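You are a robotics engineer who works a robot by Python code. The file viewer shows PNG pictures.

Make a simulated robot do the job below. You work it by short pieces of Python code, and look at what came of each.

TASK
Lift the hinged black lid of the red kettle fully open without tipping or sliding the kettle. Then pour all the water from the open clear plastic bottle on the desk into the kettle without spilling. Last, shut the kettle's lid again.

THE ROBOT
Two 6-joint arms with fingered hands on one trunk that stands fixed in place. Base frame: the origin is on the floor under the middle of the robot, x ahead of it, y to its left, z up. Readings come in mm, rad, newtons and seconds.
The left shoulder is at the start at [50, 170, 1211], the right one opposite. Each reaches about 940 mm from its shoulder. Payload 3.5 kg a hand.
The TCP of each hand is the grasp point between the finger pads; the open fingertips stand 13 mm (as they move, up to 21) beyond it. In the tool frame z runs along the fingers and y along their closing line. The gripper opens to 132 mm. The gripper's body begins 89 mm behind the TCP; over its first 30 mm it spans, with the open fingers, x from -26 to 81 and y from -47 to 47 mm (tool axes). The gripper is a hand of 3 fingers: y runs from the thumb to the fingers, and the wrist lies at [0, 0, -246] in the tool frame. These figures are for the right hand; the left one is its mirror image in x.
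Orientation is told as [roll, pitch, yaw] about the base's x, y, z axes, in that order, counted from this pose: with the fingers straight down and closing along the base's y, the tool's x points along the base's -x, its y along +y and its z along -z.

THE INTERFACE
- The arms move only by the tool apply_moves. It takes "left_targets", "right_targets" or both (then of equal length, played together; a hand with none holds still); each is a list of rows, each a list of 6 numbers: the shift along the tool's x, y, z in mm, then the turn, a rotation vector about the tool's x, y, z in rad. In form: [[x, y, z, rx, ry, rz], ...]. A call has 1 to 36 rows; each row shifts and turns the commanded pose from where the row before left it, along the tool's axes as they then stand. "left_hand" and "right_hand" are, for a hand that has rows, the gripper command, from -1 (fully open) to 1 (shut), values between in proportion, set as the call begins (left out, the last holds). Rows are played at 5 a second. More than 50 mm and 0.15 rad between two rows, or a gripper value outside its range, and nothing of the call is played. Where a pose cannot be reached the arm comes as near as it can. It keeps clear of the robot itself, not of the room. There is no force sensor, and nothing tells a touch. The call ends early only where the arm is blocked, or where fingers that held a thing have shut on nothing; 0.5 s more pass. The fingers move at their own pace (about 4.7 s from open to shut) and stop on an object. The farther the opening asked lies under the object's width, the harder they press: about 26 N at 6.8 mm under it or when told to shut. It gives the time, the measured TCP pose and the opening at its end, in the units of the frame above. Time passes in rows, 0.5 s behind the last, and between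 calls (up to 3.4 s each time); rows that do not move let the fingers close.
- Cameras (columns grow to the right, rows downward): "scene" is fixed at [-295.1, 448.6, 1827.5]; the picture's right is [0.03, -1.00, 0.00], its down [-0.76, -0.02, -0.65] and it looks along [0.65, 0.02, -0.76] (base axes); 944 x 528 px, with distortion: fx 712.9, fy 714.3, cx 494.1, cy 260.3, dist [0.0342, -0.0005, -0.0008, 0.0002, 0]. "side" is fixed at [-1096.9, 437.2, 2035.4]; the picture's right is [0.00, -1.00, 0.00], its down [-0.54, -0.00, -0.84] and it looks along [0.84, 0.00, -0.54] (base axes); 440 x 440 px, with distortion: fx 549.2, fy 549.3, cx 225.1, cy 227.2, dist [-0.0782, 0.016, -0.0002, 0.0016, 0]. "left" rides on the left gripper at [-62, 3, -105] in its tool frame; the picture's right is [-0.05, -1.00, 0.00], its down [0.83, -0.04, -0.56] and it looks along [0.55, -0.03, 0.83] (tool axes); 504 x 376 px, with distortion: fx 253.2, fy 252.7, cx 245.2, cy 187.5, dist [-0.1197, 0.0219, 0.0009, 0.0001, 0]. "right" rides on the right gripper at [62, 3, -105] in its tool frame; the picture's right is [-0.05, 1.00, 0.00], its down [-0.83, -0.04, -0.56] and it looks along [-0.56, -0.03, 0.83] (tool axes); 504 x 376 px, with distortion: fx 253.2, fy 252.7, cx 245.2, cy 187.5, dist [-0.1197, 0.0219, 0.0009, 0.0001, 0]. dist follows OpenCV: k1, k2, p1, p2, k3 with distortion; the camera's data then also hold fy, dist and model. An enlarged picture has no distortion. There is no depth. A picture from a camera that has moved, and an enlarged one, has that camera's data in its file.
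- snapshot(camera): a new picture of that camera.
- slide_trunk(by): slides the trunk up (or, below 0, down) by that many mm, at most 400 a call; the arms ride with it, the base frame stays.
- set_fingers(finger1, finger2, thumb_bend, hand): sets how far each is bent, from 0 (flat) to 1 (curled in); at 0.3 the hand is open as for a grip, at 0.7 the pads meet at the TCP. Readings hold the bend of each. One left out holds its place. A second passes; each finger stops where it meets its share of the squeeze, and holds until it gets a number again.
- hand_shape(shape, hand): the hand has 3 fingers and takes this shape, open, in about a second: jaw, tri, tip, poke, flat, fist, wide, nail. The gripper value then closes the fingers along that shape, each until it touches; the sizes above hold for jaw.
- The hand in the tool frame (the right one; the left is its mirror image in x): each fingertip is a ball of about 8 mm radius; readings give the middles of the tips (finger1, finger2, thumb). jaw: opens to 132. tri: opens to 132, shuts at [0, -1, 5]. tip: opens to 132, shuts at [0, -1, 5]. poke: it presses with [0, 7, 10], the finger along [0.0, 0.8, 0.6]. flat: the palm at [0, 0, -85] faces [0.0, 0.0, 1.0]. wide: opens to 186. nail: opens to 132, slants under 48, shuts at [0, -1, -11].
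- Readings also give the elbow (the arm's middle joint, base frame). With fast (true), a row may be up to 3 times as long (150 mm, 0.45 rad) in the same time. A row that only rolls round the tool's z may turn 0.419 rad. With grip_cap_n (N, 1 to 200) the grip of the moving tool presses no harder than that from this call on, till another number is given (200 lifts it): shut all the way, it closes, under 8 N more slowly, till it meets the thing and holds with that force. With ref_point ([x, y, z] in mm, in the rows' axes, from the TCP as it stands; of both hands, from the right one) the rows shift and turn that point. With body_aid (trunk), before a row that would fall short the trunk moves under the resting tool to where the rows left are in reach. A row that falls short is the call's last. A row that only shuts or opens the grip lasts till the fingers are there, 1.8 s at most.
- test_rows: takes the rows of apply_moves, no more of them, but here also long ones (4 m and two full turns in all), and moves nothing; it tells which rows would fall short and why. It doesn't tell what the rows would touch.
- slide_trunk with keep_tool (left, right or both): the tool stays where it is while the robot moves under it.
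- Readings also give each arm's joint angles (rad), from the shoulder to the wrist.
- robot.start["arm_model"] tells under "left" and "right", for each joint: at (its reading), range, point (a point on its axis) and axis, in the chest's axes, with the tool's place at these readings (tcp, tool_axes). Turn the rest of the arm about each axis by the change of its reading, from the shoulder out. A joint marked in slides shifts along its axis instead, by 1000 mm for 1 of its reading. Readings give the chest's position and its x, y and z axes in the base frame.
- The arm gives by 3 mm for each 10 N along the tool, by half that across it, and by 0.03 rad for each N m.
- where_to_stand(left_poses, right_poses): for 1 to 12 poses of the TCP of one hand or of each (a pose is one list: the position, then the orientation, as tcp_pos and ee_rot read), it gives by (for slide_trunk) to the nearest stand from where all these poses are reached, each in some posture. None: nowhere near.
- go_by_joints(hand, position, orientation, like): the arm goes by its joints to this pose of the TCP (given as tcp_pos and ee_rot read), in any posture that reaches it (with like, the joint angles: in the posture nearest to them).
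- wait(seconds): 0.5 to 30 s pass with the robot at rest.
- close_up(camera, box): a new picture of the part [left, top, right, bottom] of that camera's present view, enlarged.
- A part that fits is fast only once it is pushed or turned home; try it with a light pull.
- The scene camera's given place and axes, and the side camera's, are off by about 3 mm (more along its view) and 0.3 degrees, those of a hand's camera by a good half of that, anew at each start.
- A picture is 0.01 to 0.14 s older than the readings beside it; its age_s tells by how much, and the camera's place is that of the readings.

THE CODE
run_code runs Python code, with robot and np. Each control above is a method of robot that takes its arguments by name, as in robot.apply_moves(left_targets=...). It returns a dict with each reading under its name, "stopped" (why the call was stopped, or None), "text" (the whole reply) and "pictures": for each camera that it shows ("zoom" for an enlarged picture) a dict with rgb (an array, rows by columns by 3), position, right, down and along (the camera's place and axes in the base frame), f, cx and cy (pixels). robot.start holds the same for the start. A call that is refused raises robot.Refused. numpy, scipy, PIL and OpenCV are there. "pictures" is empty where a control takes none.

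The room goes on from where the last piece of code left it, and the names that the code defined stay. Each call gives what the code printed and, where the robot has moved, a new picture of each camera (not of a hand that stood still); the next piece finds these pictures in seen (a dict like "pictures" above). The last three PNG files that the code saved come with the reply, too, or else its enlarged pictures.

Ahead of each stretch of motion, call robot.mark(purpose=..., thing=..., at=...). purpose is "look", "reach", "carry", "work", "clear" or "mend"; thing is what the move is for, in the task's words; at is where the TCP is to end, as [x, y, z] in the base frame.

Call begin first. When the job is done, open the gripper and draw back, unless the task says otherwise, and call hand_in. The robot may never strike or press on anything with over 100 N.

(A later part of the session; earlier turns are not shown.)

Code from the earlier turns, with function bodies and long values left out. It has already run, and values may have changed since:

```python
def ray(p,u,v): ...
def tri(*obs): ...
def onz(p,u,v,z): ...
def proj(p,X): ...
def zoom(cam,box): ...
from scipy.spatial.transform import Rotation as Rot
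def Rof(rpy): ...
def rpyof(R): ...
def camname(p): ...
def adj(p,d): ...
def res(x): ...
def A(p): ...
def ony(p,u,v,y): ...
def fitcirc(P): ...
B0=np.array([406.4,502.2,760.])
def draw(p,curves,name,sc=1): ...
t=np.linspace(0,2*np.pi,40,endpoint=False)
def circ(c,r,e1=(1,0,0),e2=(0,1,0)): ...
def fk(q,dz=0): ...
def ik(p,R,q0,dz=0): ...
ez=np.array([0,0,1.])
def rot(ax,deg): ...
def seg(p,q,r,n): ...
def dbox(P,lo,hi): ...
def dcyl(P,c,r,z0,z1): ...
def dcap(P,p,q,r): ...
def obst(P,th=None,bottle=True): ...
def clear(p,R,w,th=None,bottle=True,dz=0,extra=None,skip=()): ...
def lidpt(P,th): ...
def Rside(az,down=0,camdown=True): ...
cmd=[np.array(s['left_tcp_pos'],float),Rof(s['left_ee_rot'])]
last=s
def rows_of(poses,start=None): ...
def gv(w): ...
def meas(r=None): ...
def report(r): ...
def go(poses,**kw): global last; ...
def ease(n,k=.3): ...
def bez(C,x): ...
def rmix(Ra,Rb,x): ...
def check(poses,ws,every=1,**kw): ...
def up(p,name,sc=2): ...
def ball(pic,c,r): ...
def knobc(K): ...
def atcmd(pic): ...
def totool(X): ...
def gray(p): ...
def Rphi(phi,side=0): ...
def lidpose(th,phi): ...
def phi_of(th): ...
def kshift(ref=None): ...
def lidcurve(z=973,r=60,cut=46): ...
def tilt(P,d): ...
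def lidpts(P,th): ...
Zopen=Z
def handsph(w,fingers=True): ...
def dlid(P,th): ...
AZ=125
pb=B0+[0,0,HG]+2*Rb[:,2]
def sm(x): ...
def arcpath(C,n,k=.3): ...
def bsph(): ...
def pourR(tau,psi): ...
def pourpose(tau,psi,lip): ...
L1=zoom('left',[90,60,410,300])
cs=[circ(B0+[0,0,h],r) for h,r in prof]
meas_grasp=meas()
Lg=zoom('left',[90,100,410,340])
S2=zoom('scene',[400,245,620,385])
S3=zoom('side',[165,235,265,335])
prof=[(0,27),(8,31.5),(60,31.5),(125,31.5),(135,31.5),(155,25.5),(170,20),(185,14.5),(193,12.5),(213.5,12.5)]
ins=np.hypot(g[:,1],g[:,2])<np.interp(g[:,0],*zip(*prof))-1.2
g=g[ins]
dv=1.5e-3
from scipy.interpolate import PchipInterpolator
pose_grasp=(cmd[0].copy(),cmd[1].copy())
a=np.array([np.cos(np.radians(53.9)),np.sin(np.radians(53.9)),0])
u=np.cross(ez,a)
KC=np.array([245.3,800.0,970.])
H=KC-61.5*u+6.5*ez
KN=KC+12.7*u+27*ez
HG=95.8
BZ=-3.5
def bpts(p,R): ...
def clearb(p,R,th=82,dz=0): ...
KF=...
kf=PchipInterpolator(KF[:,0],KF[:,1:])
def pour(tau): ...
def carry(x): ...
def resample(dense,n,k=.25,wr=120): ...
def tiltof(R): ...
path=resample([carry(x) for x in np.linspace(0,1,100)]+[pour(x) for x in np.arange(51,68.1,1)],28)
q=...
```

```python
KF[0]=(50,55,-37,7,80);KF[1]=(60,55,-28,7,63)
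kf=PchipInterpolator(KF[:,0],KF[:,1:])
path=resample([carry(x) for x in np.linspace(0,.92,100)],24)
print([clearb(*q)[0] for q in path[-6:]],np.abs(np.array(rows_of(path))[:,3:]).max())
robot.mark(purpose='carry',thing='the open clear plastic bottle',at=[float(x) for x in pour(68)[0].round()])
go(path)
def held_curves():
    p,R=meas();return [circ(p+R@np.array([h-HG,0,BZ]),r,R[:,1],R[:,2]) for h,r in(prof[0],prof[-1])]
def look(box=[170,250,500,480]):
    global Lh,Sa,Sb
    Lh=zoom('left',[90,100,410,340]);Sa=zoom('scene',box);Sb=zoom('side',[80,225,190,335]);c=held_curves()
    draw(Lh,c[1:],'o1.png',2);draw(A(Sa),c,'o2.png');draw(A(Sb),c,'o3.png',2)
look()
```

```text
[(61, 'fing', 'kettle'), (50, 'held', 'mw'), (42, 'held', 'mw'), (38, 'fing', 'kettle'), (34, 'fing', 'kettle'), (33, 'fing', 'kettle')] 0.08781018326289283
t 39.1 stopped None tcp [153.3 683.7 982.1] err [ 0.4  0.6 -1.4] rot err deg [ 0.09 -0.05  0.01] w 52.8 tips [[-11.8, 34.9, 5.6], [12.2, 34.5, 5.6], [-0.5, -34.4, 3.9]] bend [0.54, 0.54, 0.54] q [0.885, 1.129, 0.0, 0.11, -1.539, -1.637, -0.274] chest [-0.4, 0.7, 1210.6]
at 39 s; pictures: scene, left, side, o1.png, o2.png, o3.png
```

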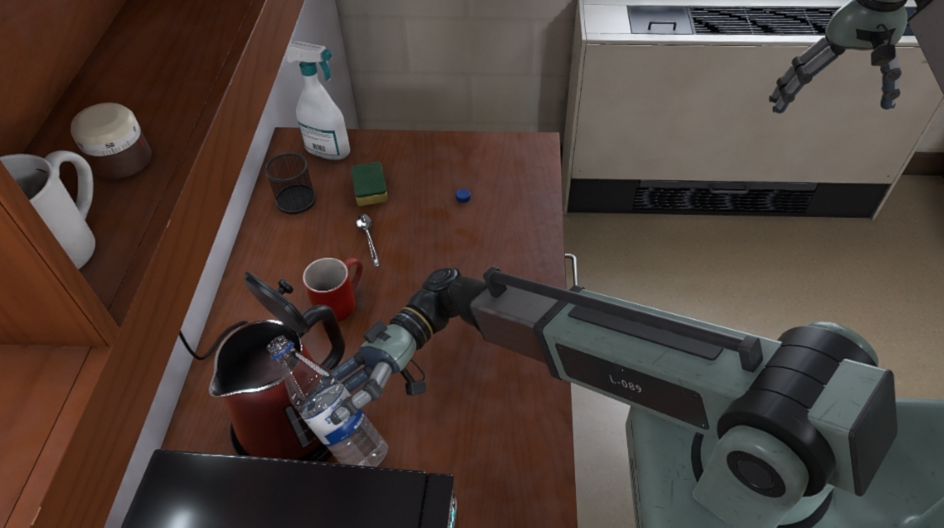

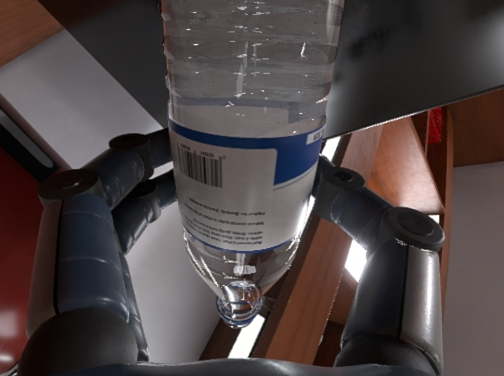

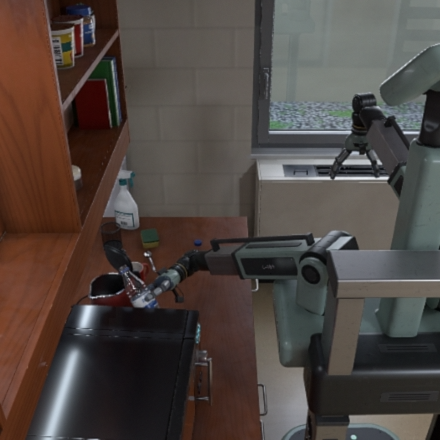

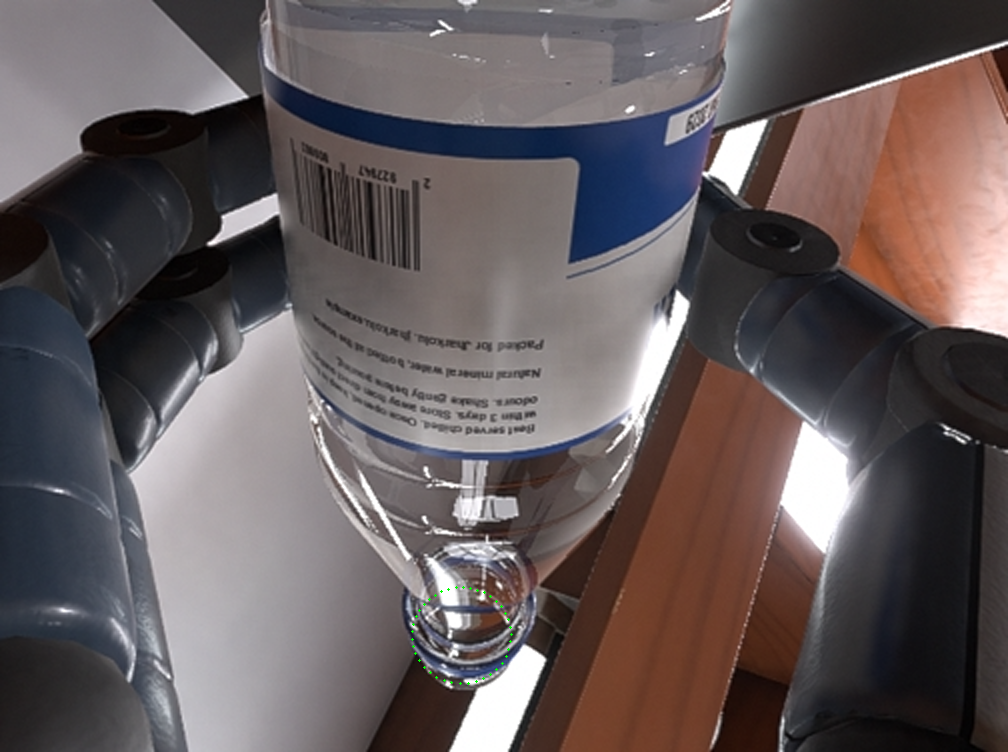

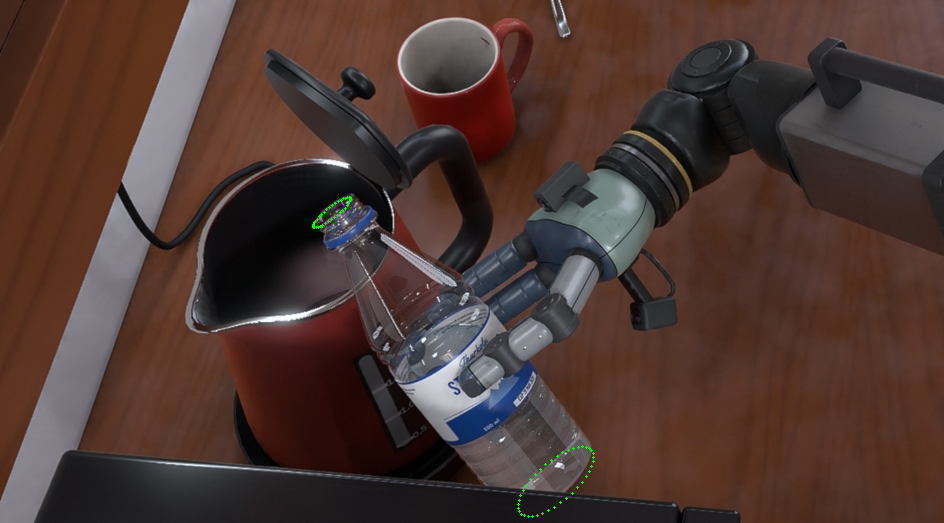

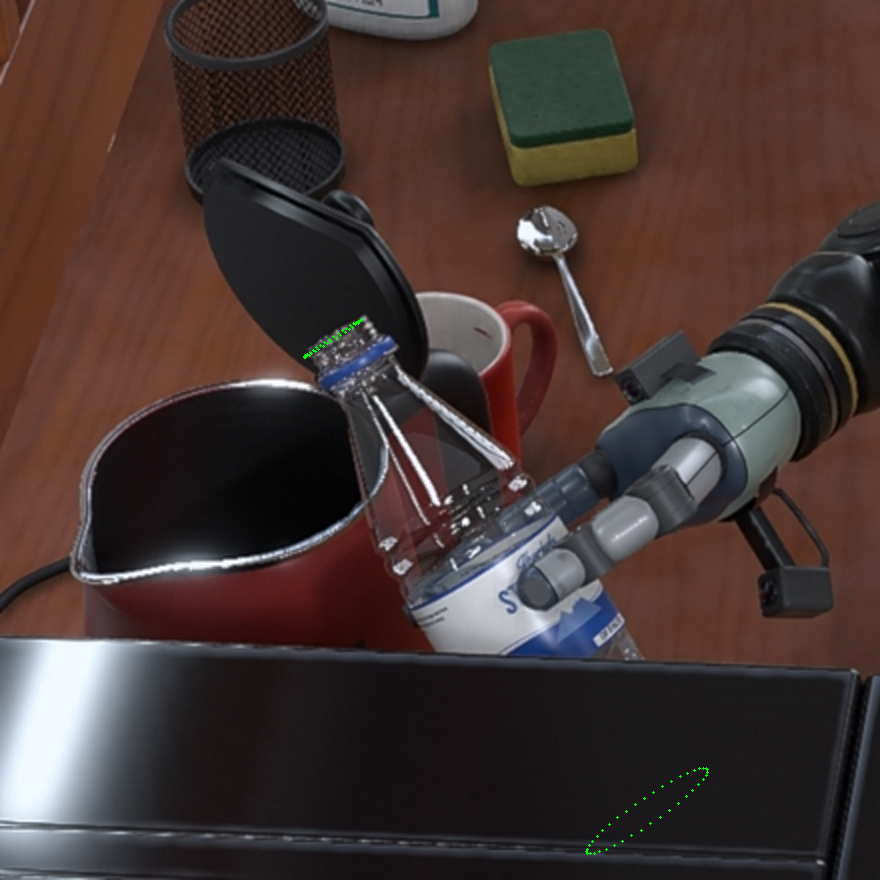

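```python
xs=np.linspace(.92,1,20);ts=[tiltof(carry(x)[1]) for x in xs]
def pourx(tau): return pour(tau) if tau>=50 else carry(np.interp(tau,ts,xs))
taus=ts[0]+np.cumsum([1,2,3,3.5,3.5,3.5,3.5,3.2,3,2.6,2.3,2,1.7,1.4,1.2,1,.9,.8,.7,.6,.6,.6,.6,.5,.5,.5,.5,.5,.5,.5])
print(taus.round(1))
robot.mark(purpose='work',thing='pour the water from the bottle into the kettle',at=[float(x) for x in pour(125)[0].round()])
go([pourx(x) for x in taus])
look([170,270,440,450])
```

```text
[42.2 44.2 47.2 50.7 54.2 57.7 61.2 64.4 67.4 70.  72.3 74.3 76.  77.4 78.6 79.6 80.5 81.3 82.  82.6 83.2 83.8 84.4 84.9 85.4 85.9 86.4 86.9 87.4
 87.9]
t 45.5 stopped None tcp [ 156.4  693.2 1006.6] err [-0.1  0.6 -0.1] rot err deg [ 0.26 -0.03 -0.02] w 52.9 tips [[-11.8, 34.9, 5.6], [12.5, 35.0, 4.9], [-0.5, -34.4, 3.9]] bend [0.54, 0.54, 0.54] q [0.89, 1.178, 0.0, 0.11, -1.546, -1.634, -1.136] chest [-0.4, 0.7, 1210.6]
at 46 s; pictures: scene, left, side, o1.png, o2.png, o3.png
```

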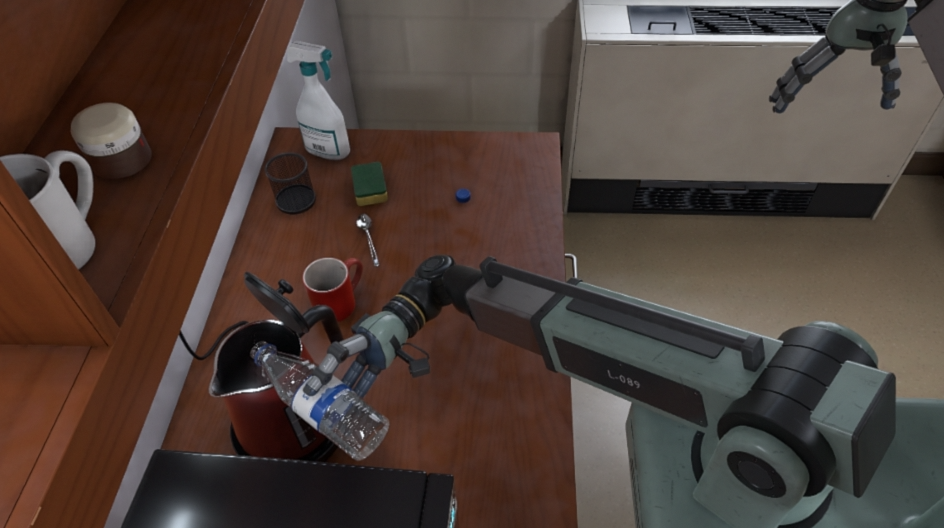

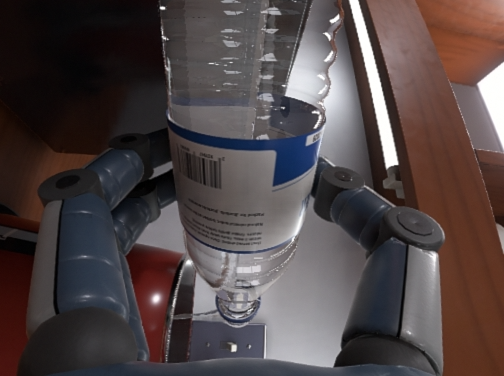

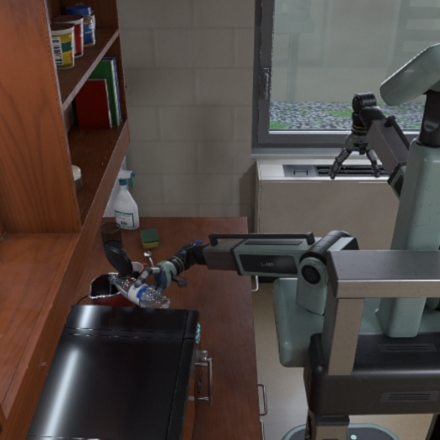

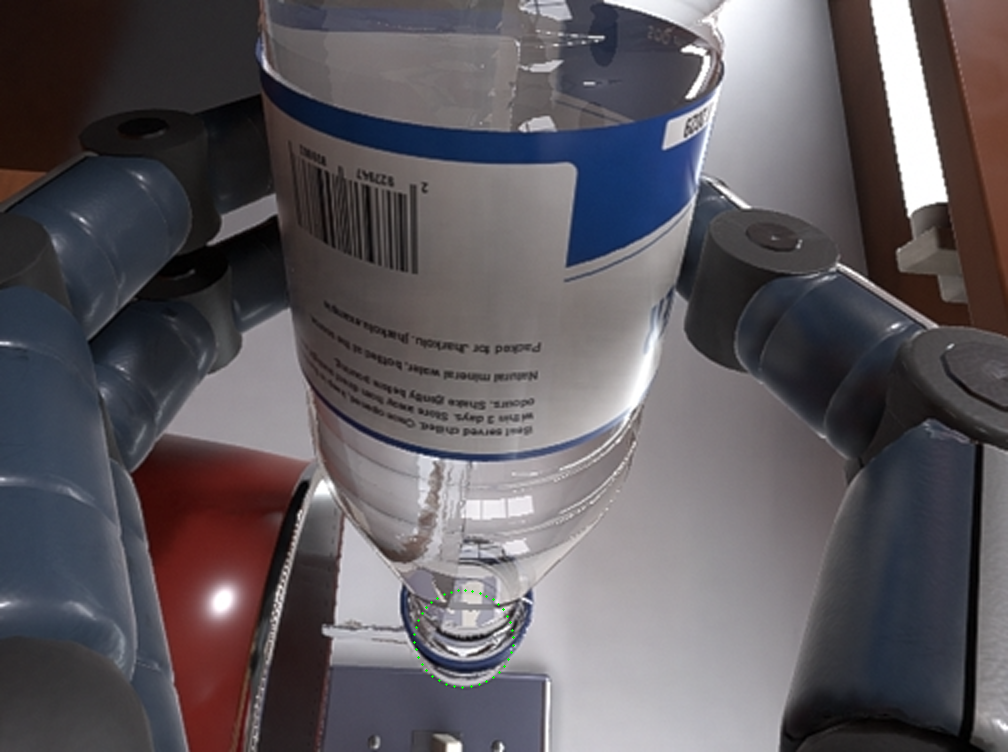

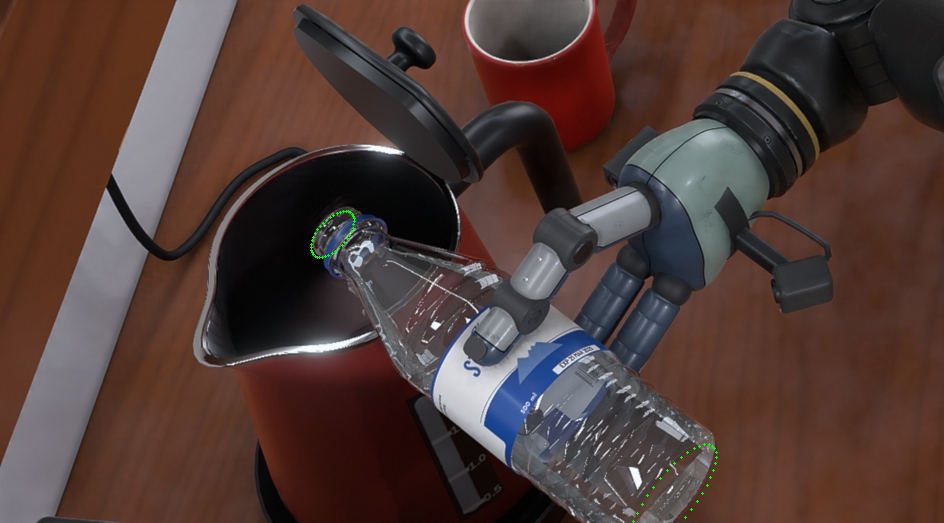

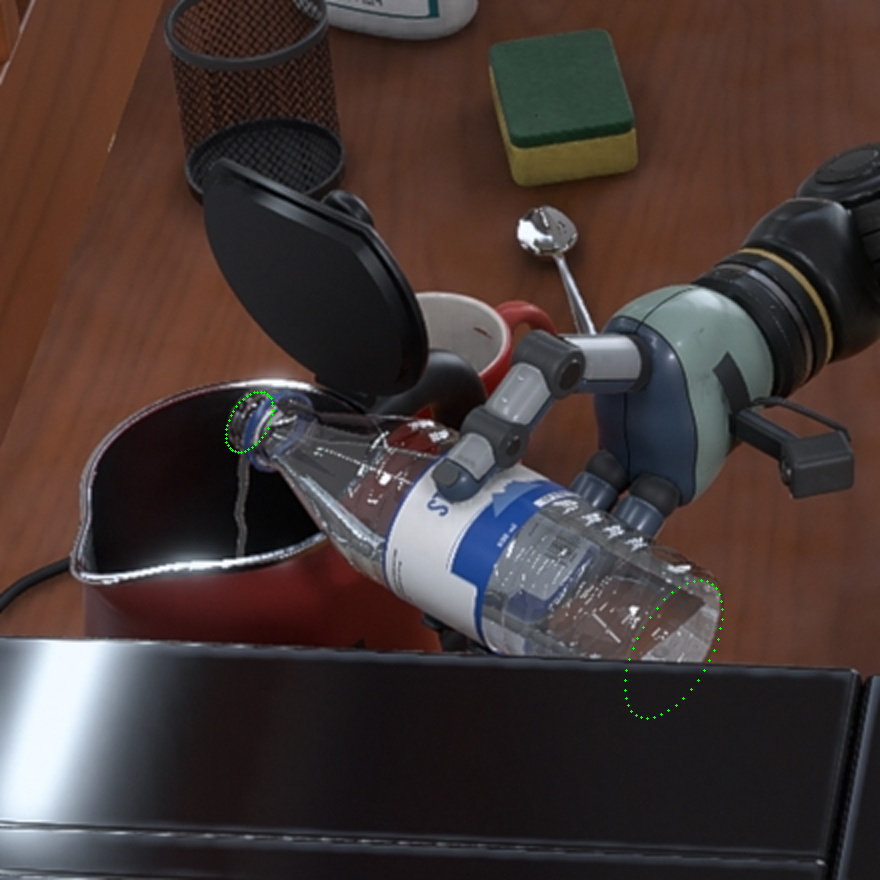

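```python
taus=taus[-1]+np.cumsum([.42]*34)
go([pourx(x) for x in taus]);print(taus[-1])
look([170,270,440,450])
```

```text
t 57.0 stopped None tcp [ 155.4  702.1 1028. ] err [-0.3  0.5 -1. ] rot err deg [ 0.09  0.01 -0.03] w 52.9 tips [[-11.8, 34.9, 5.6], [12.5, 35.0, 4.9], [-0.5, -34.4, 3.9]] bend [0.54, 0.54, 0.54] q [0.902, 1.211, 0.0, 0.098, -1.571, -1.578, -1.422] chest [-0.4, 0.6, 1210.6]
102.15559120138407
at 57 s; pictures: scene, left, side, o1.png, o2.png, o3.png
```

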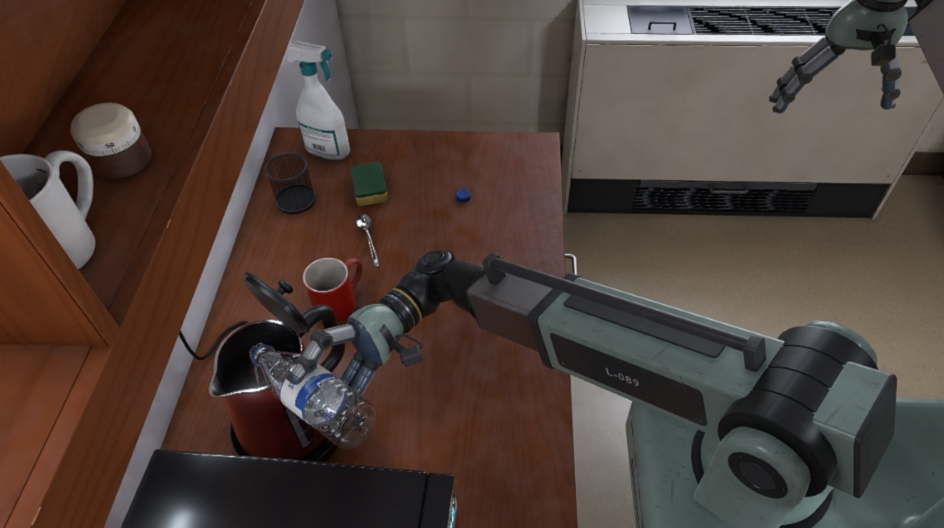

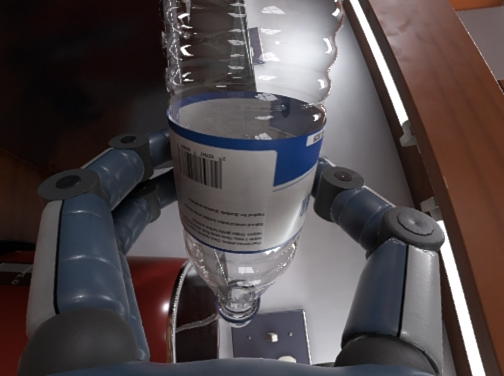

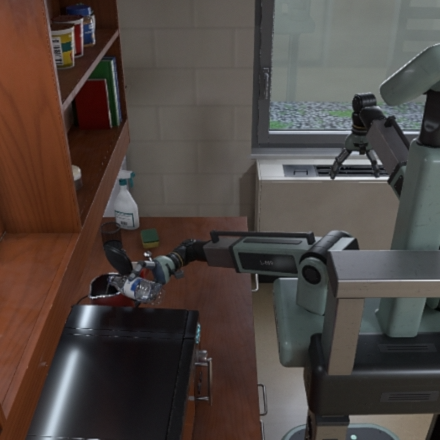

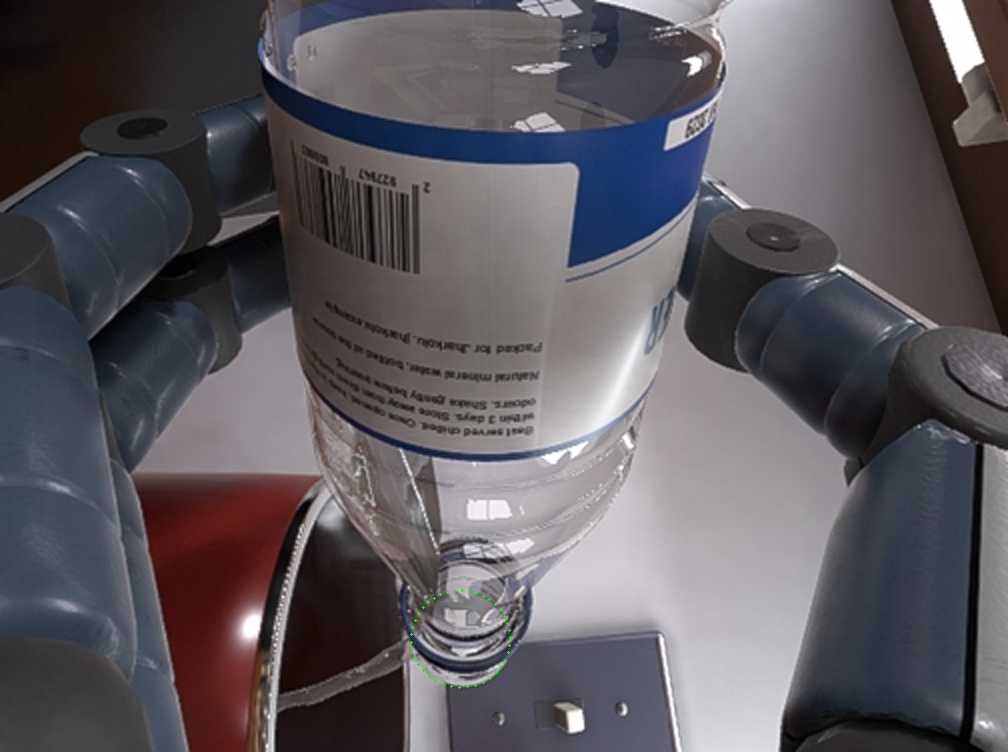

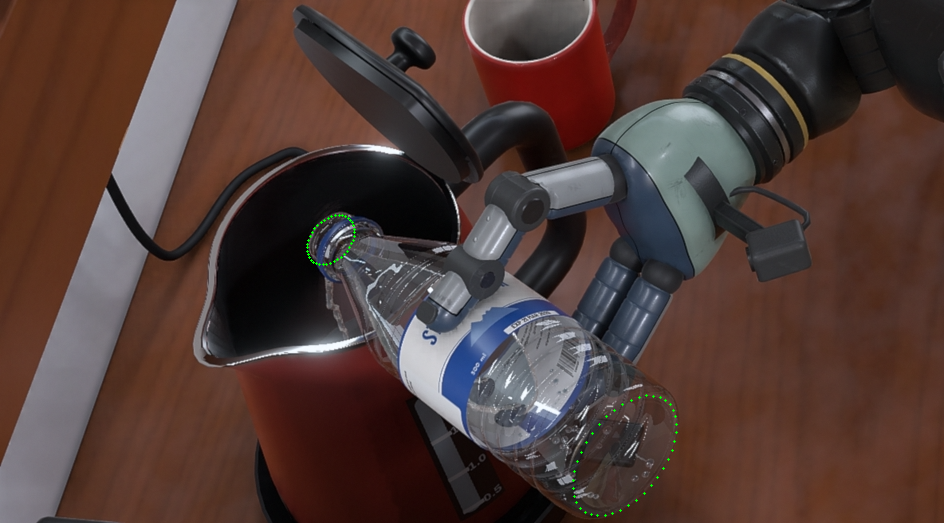

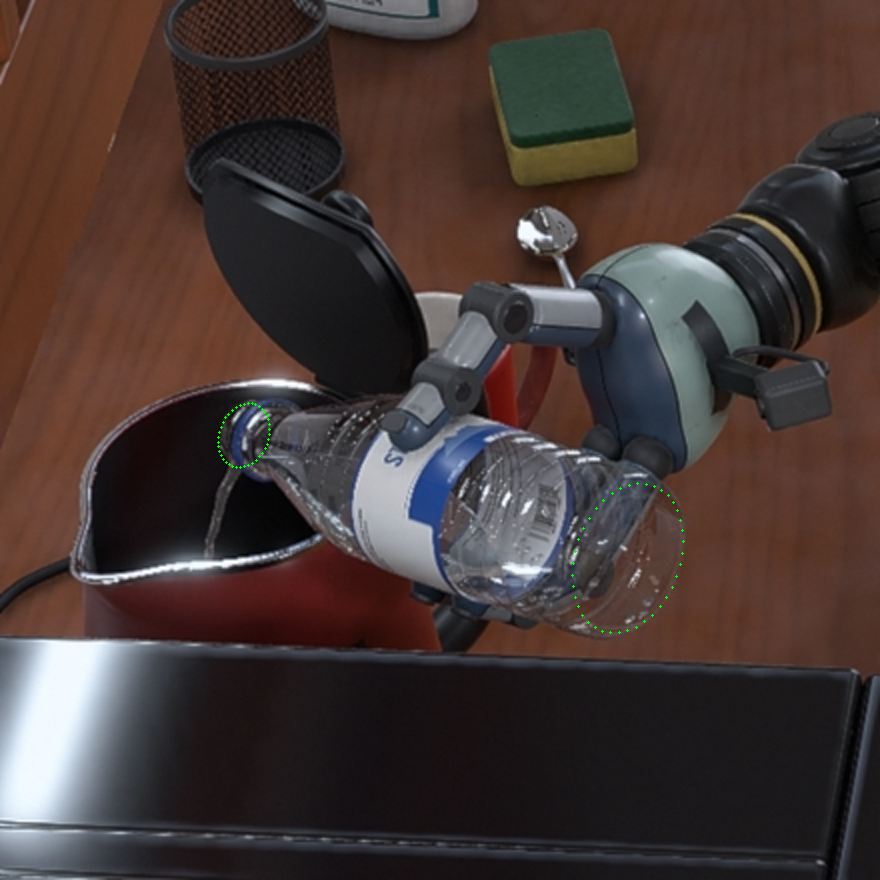

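```python
taus=taus[-1]+(124-taus[-1])*ease(20,.3)
go([pourx(x) for x in taus]+[pourx(124)]*8)
look([170,270,440,450])
```

```text
t 66.6 stopped None tcp [ 161.5  736.1 1067.7] err [0.4 0.3 0.5] rot err deg [ 0.47 -0.14  0.02] w 52.9 tips [[-11.8, 34.9, 5.6], [12.5, 35.0, 4.9], [-0.5, -34.4, 3.9]] bend [0.54, 0.54, 0.54] q [0.944, 1.276, 0.0, 0.075, -1.635, -1.381, -1.855] chest [-0.5, 0.5, 1210.6]
at 67 s; pictures: scene, left, side, o1.png, o2.png, o3.png
```

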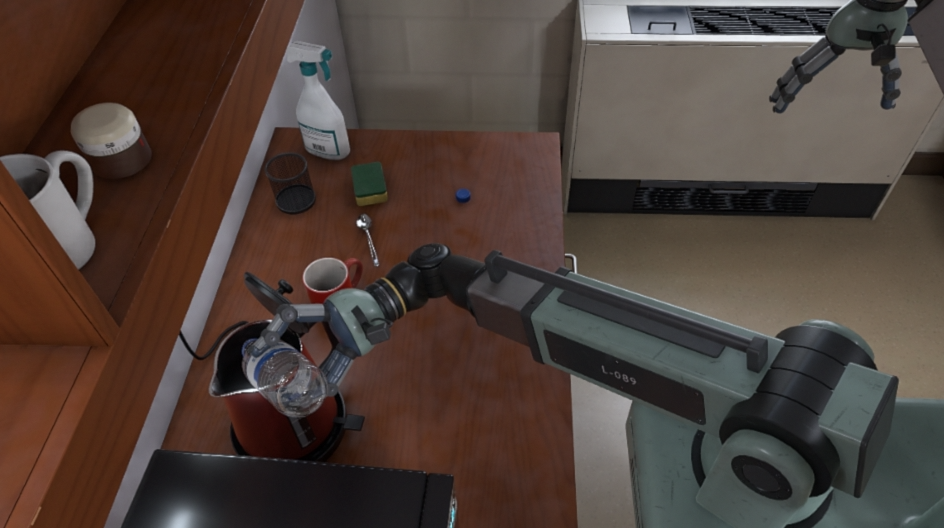

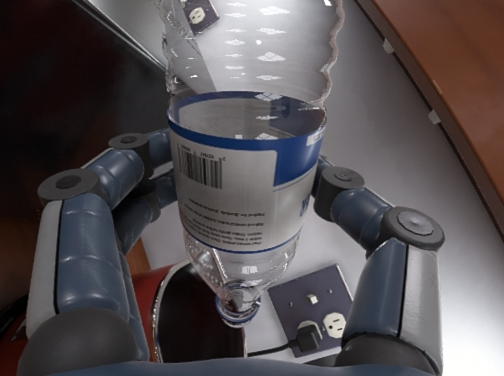

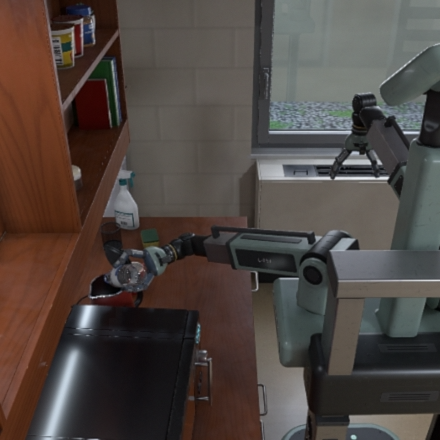

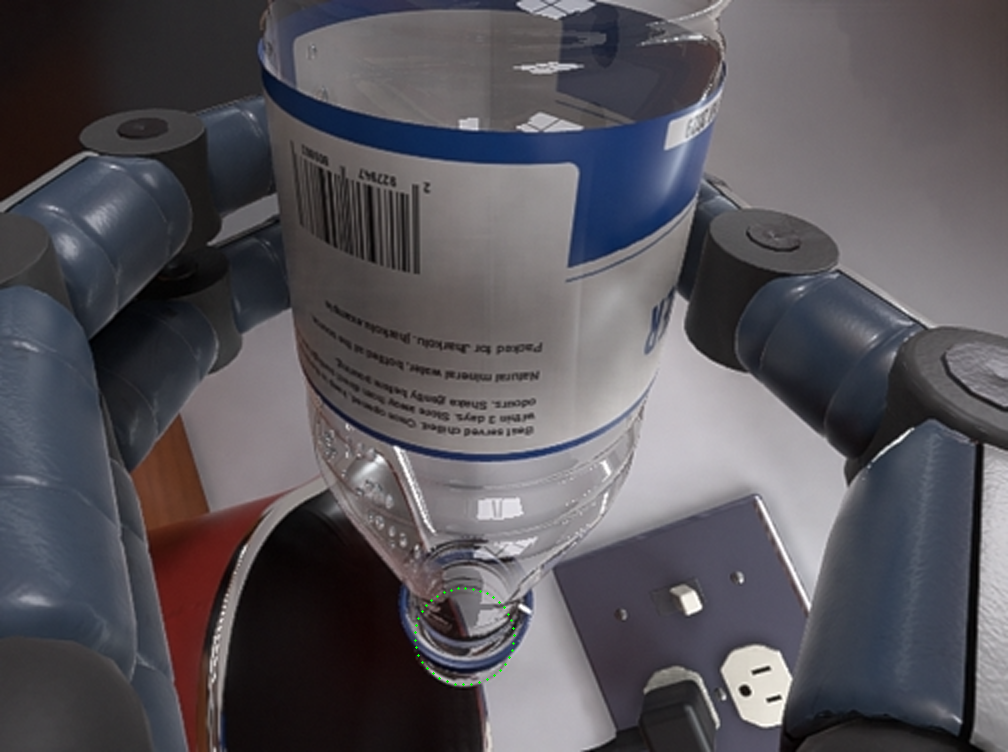

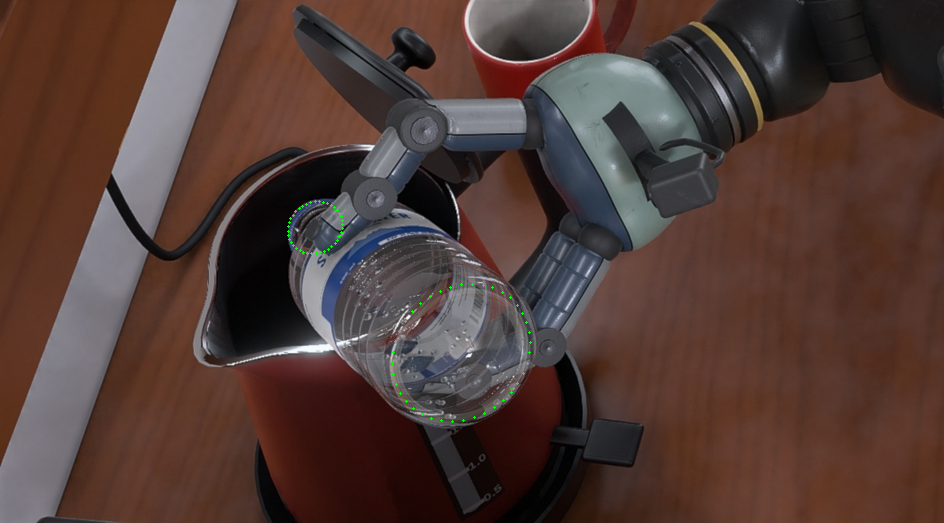

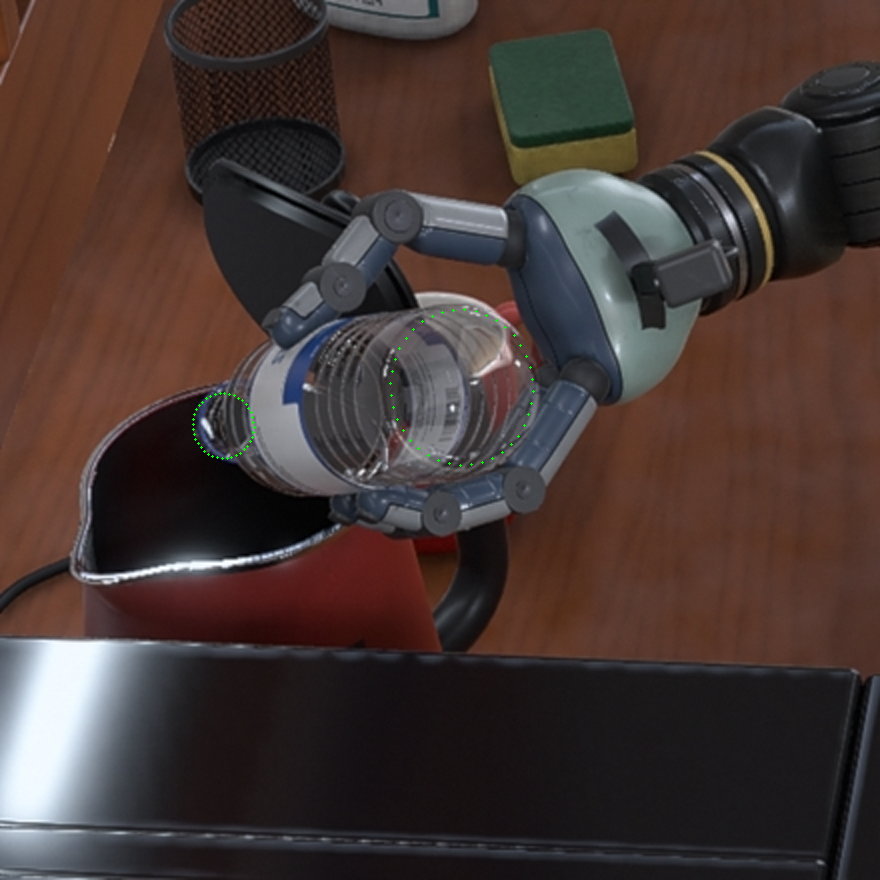

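```python
Le=zoom('left',[165,235,305,340])
dense=[pour(x) for x in np.arange(124,50.5,-1.)]+[carry(x) for x in np.linspace(1,0,100)]
path=resample(dense,35,.22)
print(min(clearb(*q)[0] for q in path[:-4]),np.linalg.norm(np.array(rows_of(path))[:,3:],axis=1).max(),np.linalg.norm(np.array(rows_of(path))[:,:3],axis=1).round())
robot.mark(purpose='carry',thing='the open clear plastic bottle',at=[float(x) for x in pose_grasp[0].round()])
go(path);print(meas_grasp[0])
S2=zoom('scene',[400,245,620,385]);S3=zoom('side',[165,235,265,335])
up(Le,'o1.png');draw(A(S2),[cs[0],cs[-1]],'o2.png');draw(A(S3),[cs[0],cs[-1]],'o3.png',2)
```

```text
(13, 'held', 'kettle') 0.17195238643403551 [ 2.  5.  7. 10. 12. 13. 14. 12. 10.  8.  5.  2. 10. 13. 15. 17. 18. 19. 19. 20. 20. 20. 20. 20. 21. 21. 21. 21. 20. 19. 16. 14. 10.  6.  2.]
Traceback (most recent call last):
  File "code35", line 7, in <module>
    go(path);print(meas_grasp[0])
    ~~^^^^^^
  File "code11", line 18, in go
    r=robot.apply_moves(left_targets=rows_of(poses),**kw)
Refused: row 10 steps farther than a row can; nothing moved
at 67 s; pictures: scene, side, 120_zoom.png
```

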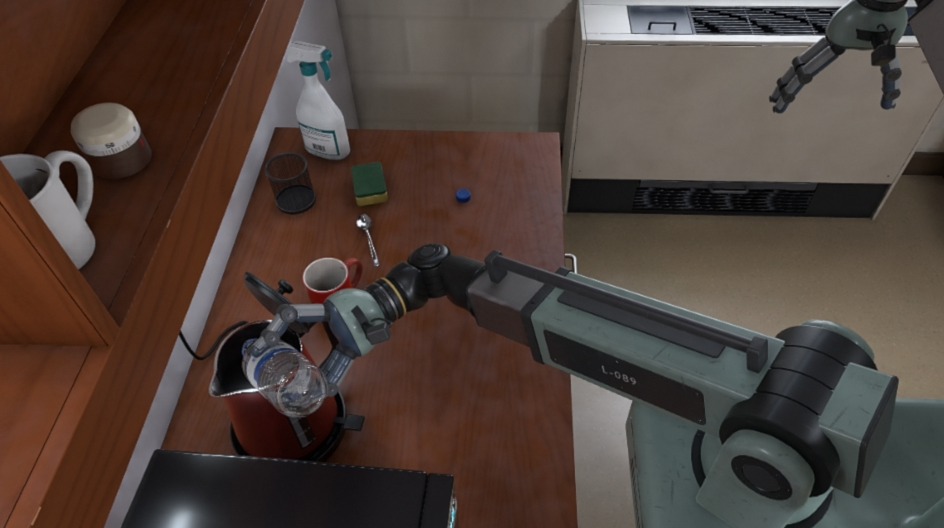

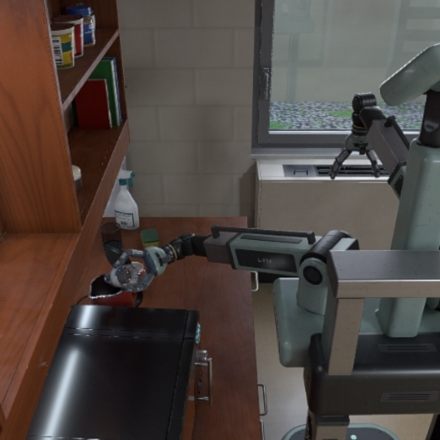

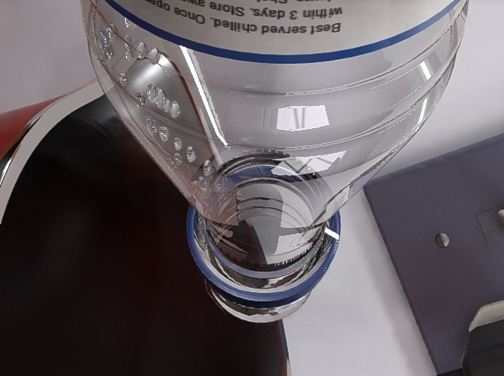

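```python
path=resample(dense,36,.18,wr=190)
print(min(clearb(*q)[0] for q in path[:-4]),np.linalg.norm(np.array(rows_of(path))[:,3:],axis=1).max(),np.linalg.norm(np.array(rows_of(path))[:,:3],axis=1).round())
robot.mark(purpose='carry',thing='the open clear plastic bottle',at=[float(x) for x in pose_grasp[0].round()])
go(path);print(meas_grasp[0])
S2=zoom('scene',[400,245,620,385]);S3=zoom('side',[165,235,265,335]);Z,o=kshift(Zopen)
up(Z,'o1.png',1);draw(A(S2),[cs[0],cs[-1]],'o2.png');draw(A(S3),[cs[0],cs[-1]],'o3.png',2)
```

```text
(13, 'held', 'kettle') 0.12318475069297821 [ 2.  5.  7. 10. 11. 12. 12. 11.  9.  7.  6.  4.  2.  1.  8. 10. 12. 14. 16. 18. 19. 20. 21. 21. 22. 22. 23. 23. 23. 23. 23. 21. 18. 13.  8.  3.]
t 75.2 stopped None tcp [405.3 504.9 856.2] err [ 0.3  1.3 -0.2] rot err deg [0.26 0.21 0.16] w 52.9 tips [[-11.8, 34.9, 5.6], [12.5, 35.0, 4.9], [-0.5, -34.4, 3.9]] bend [0.54, 0.54, 0.54] q [0.26, 0.965, 0.0, 0.204, -1.37, -1.861, 0.634] chest [-0.2, 0.2, 1210.6]
[404.1 503.7 855.7]
kettle shift mm (right,down,score) {'spout': (0.0, -0.0, 1.0), 'gauge': (0.04, 0.05, 0.97), 'switch': (-0.0, -0.0, 1.0), 'handle': (0.01, 0.02, 1.0)}
at 75 s; pictures: scene, left, side, o1.png, o2.png, o3.png
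```

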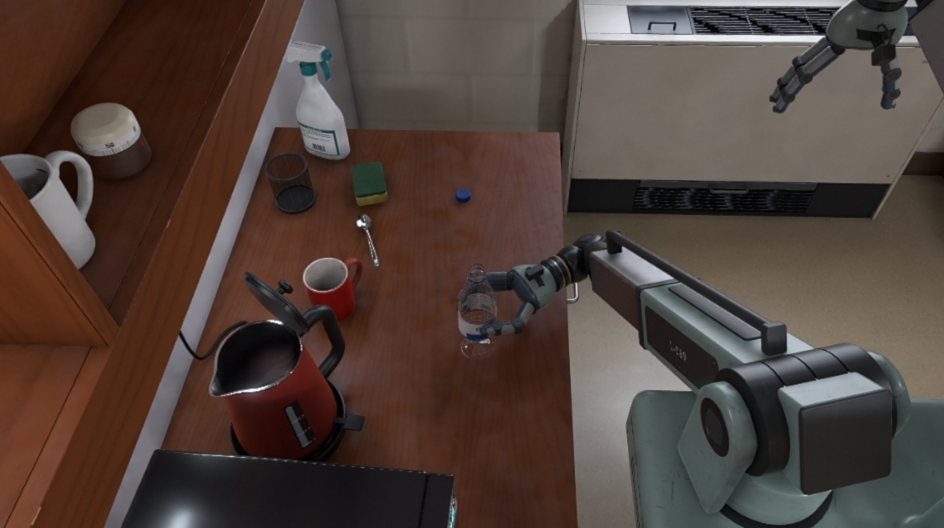

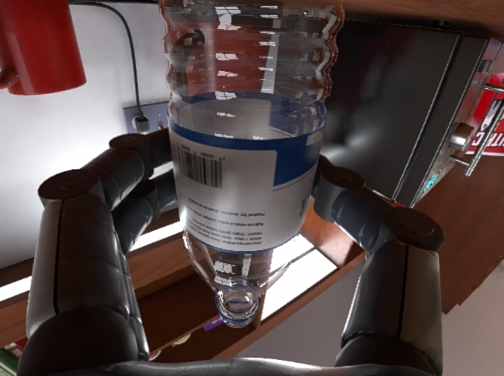

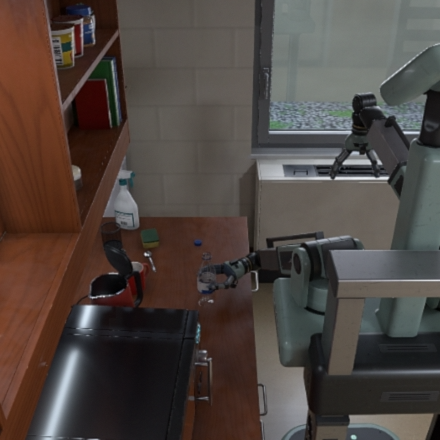

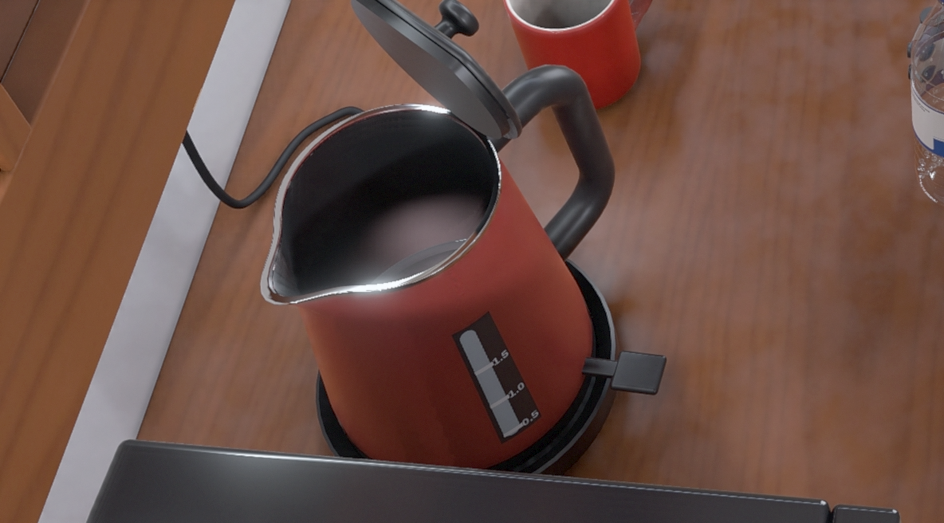

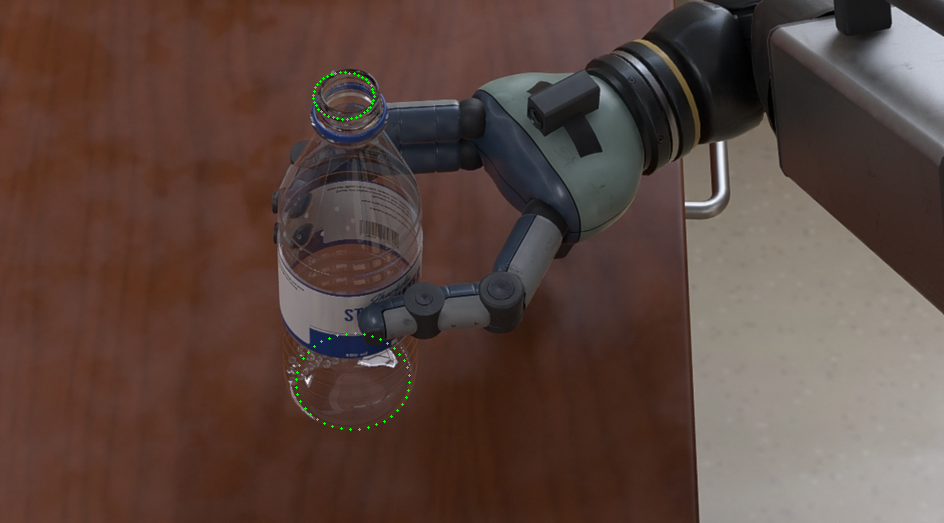

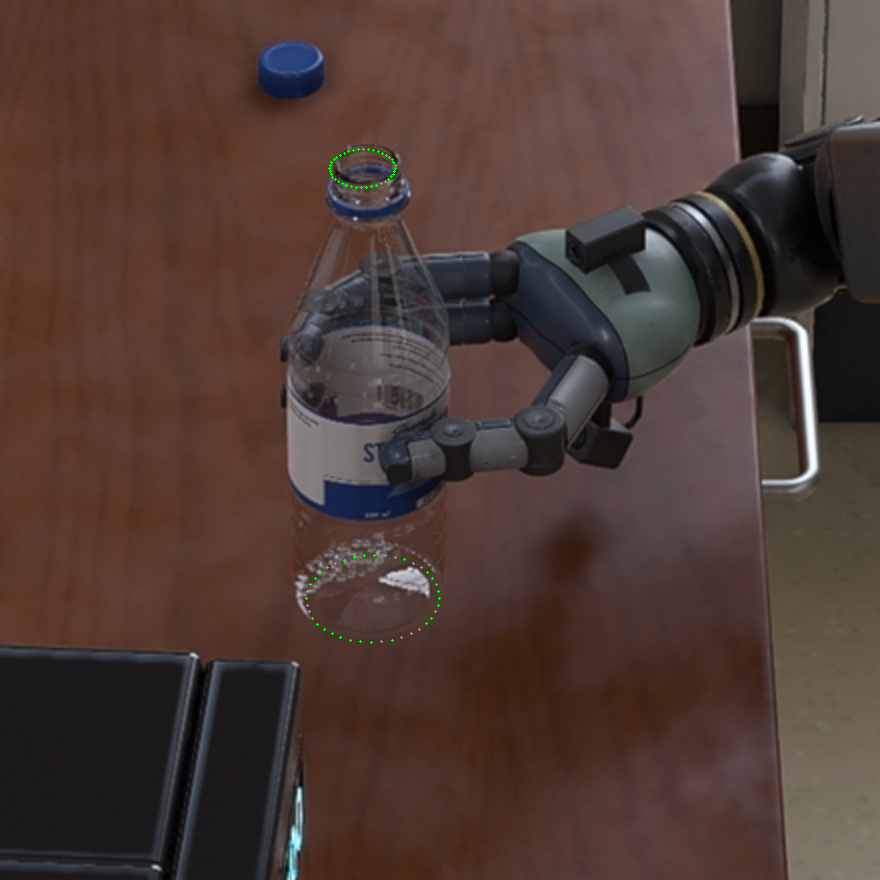

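```python
go([(cmd[0]-[0,0,1.5],cmd[1])])
robot.mark(purpose='clear',thing='the open clear plastic bottle',at=[422.,532.,1032.])
go([(cmd[0],cmd[1])],left_hand=gv(104))
S2=zoom('scene',[400,245,620,385]);S4=zoom('scene',[200,260,358,400]);S5=zoom('side',[85,238,158,311])
draw(A(S2),[cs[0],cs[-1]],'o1.png')
def knobring(th): return lidpts(circ(KN,11.7),th)
draw(A(S4),[lidpts(lidcurve(972,59.5,42.5),83),circ(KC+ez,59),knobring(83)],'o2.png',1)
draw(A(S5),[lidpts(lidcurve(972,59.5,42.5),83),circ(KC+ez,59),knobring(83)],'o3.png',2)
print(lidpt(KN,83),H,KN)
```

```text
t 76.1 stopped None tcp [405.1 504.8 855.7] err [0.1 1.2 0.8] rot err deg [0.29 0.26 0.04] w 52.8 tips [[-11.8, 34.9, 5.6], [12.5, 35.0, 4.9], [-0.5, -34.4, 3.9]] bend [0.54, 0.54, 0.54] q [0.262, 0.963, 0.0, 0.206, -1.372, -1.861, 0.635] chest [-0.4, 0.0, 1210.7]
t 78.1 stopped None tcp [403.9 505.8 854. ] err [-1.1  2.2 -0.9] rot err deg [0.21 0.18 0.04] w 102.3 tips [[-11.6, 59.7, 6.0], [11.7, 59.7, 5.7], [-0.1, -60.9, 4.4]] bend [0.39, 0.39, 0.39] q [0.262, 0.963, 0.0, 0.206, -1.37, -1.861, 0.635] chest [-0.2, 0.2, 1210.6]
[ 304.125  757.104 1052.645] [294.991 763.764 976.5  ] [235.039 807.483 997.   ]
at 78 s; pictures: scene, left, side, o1.png, o2.png, o3.png
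```

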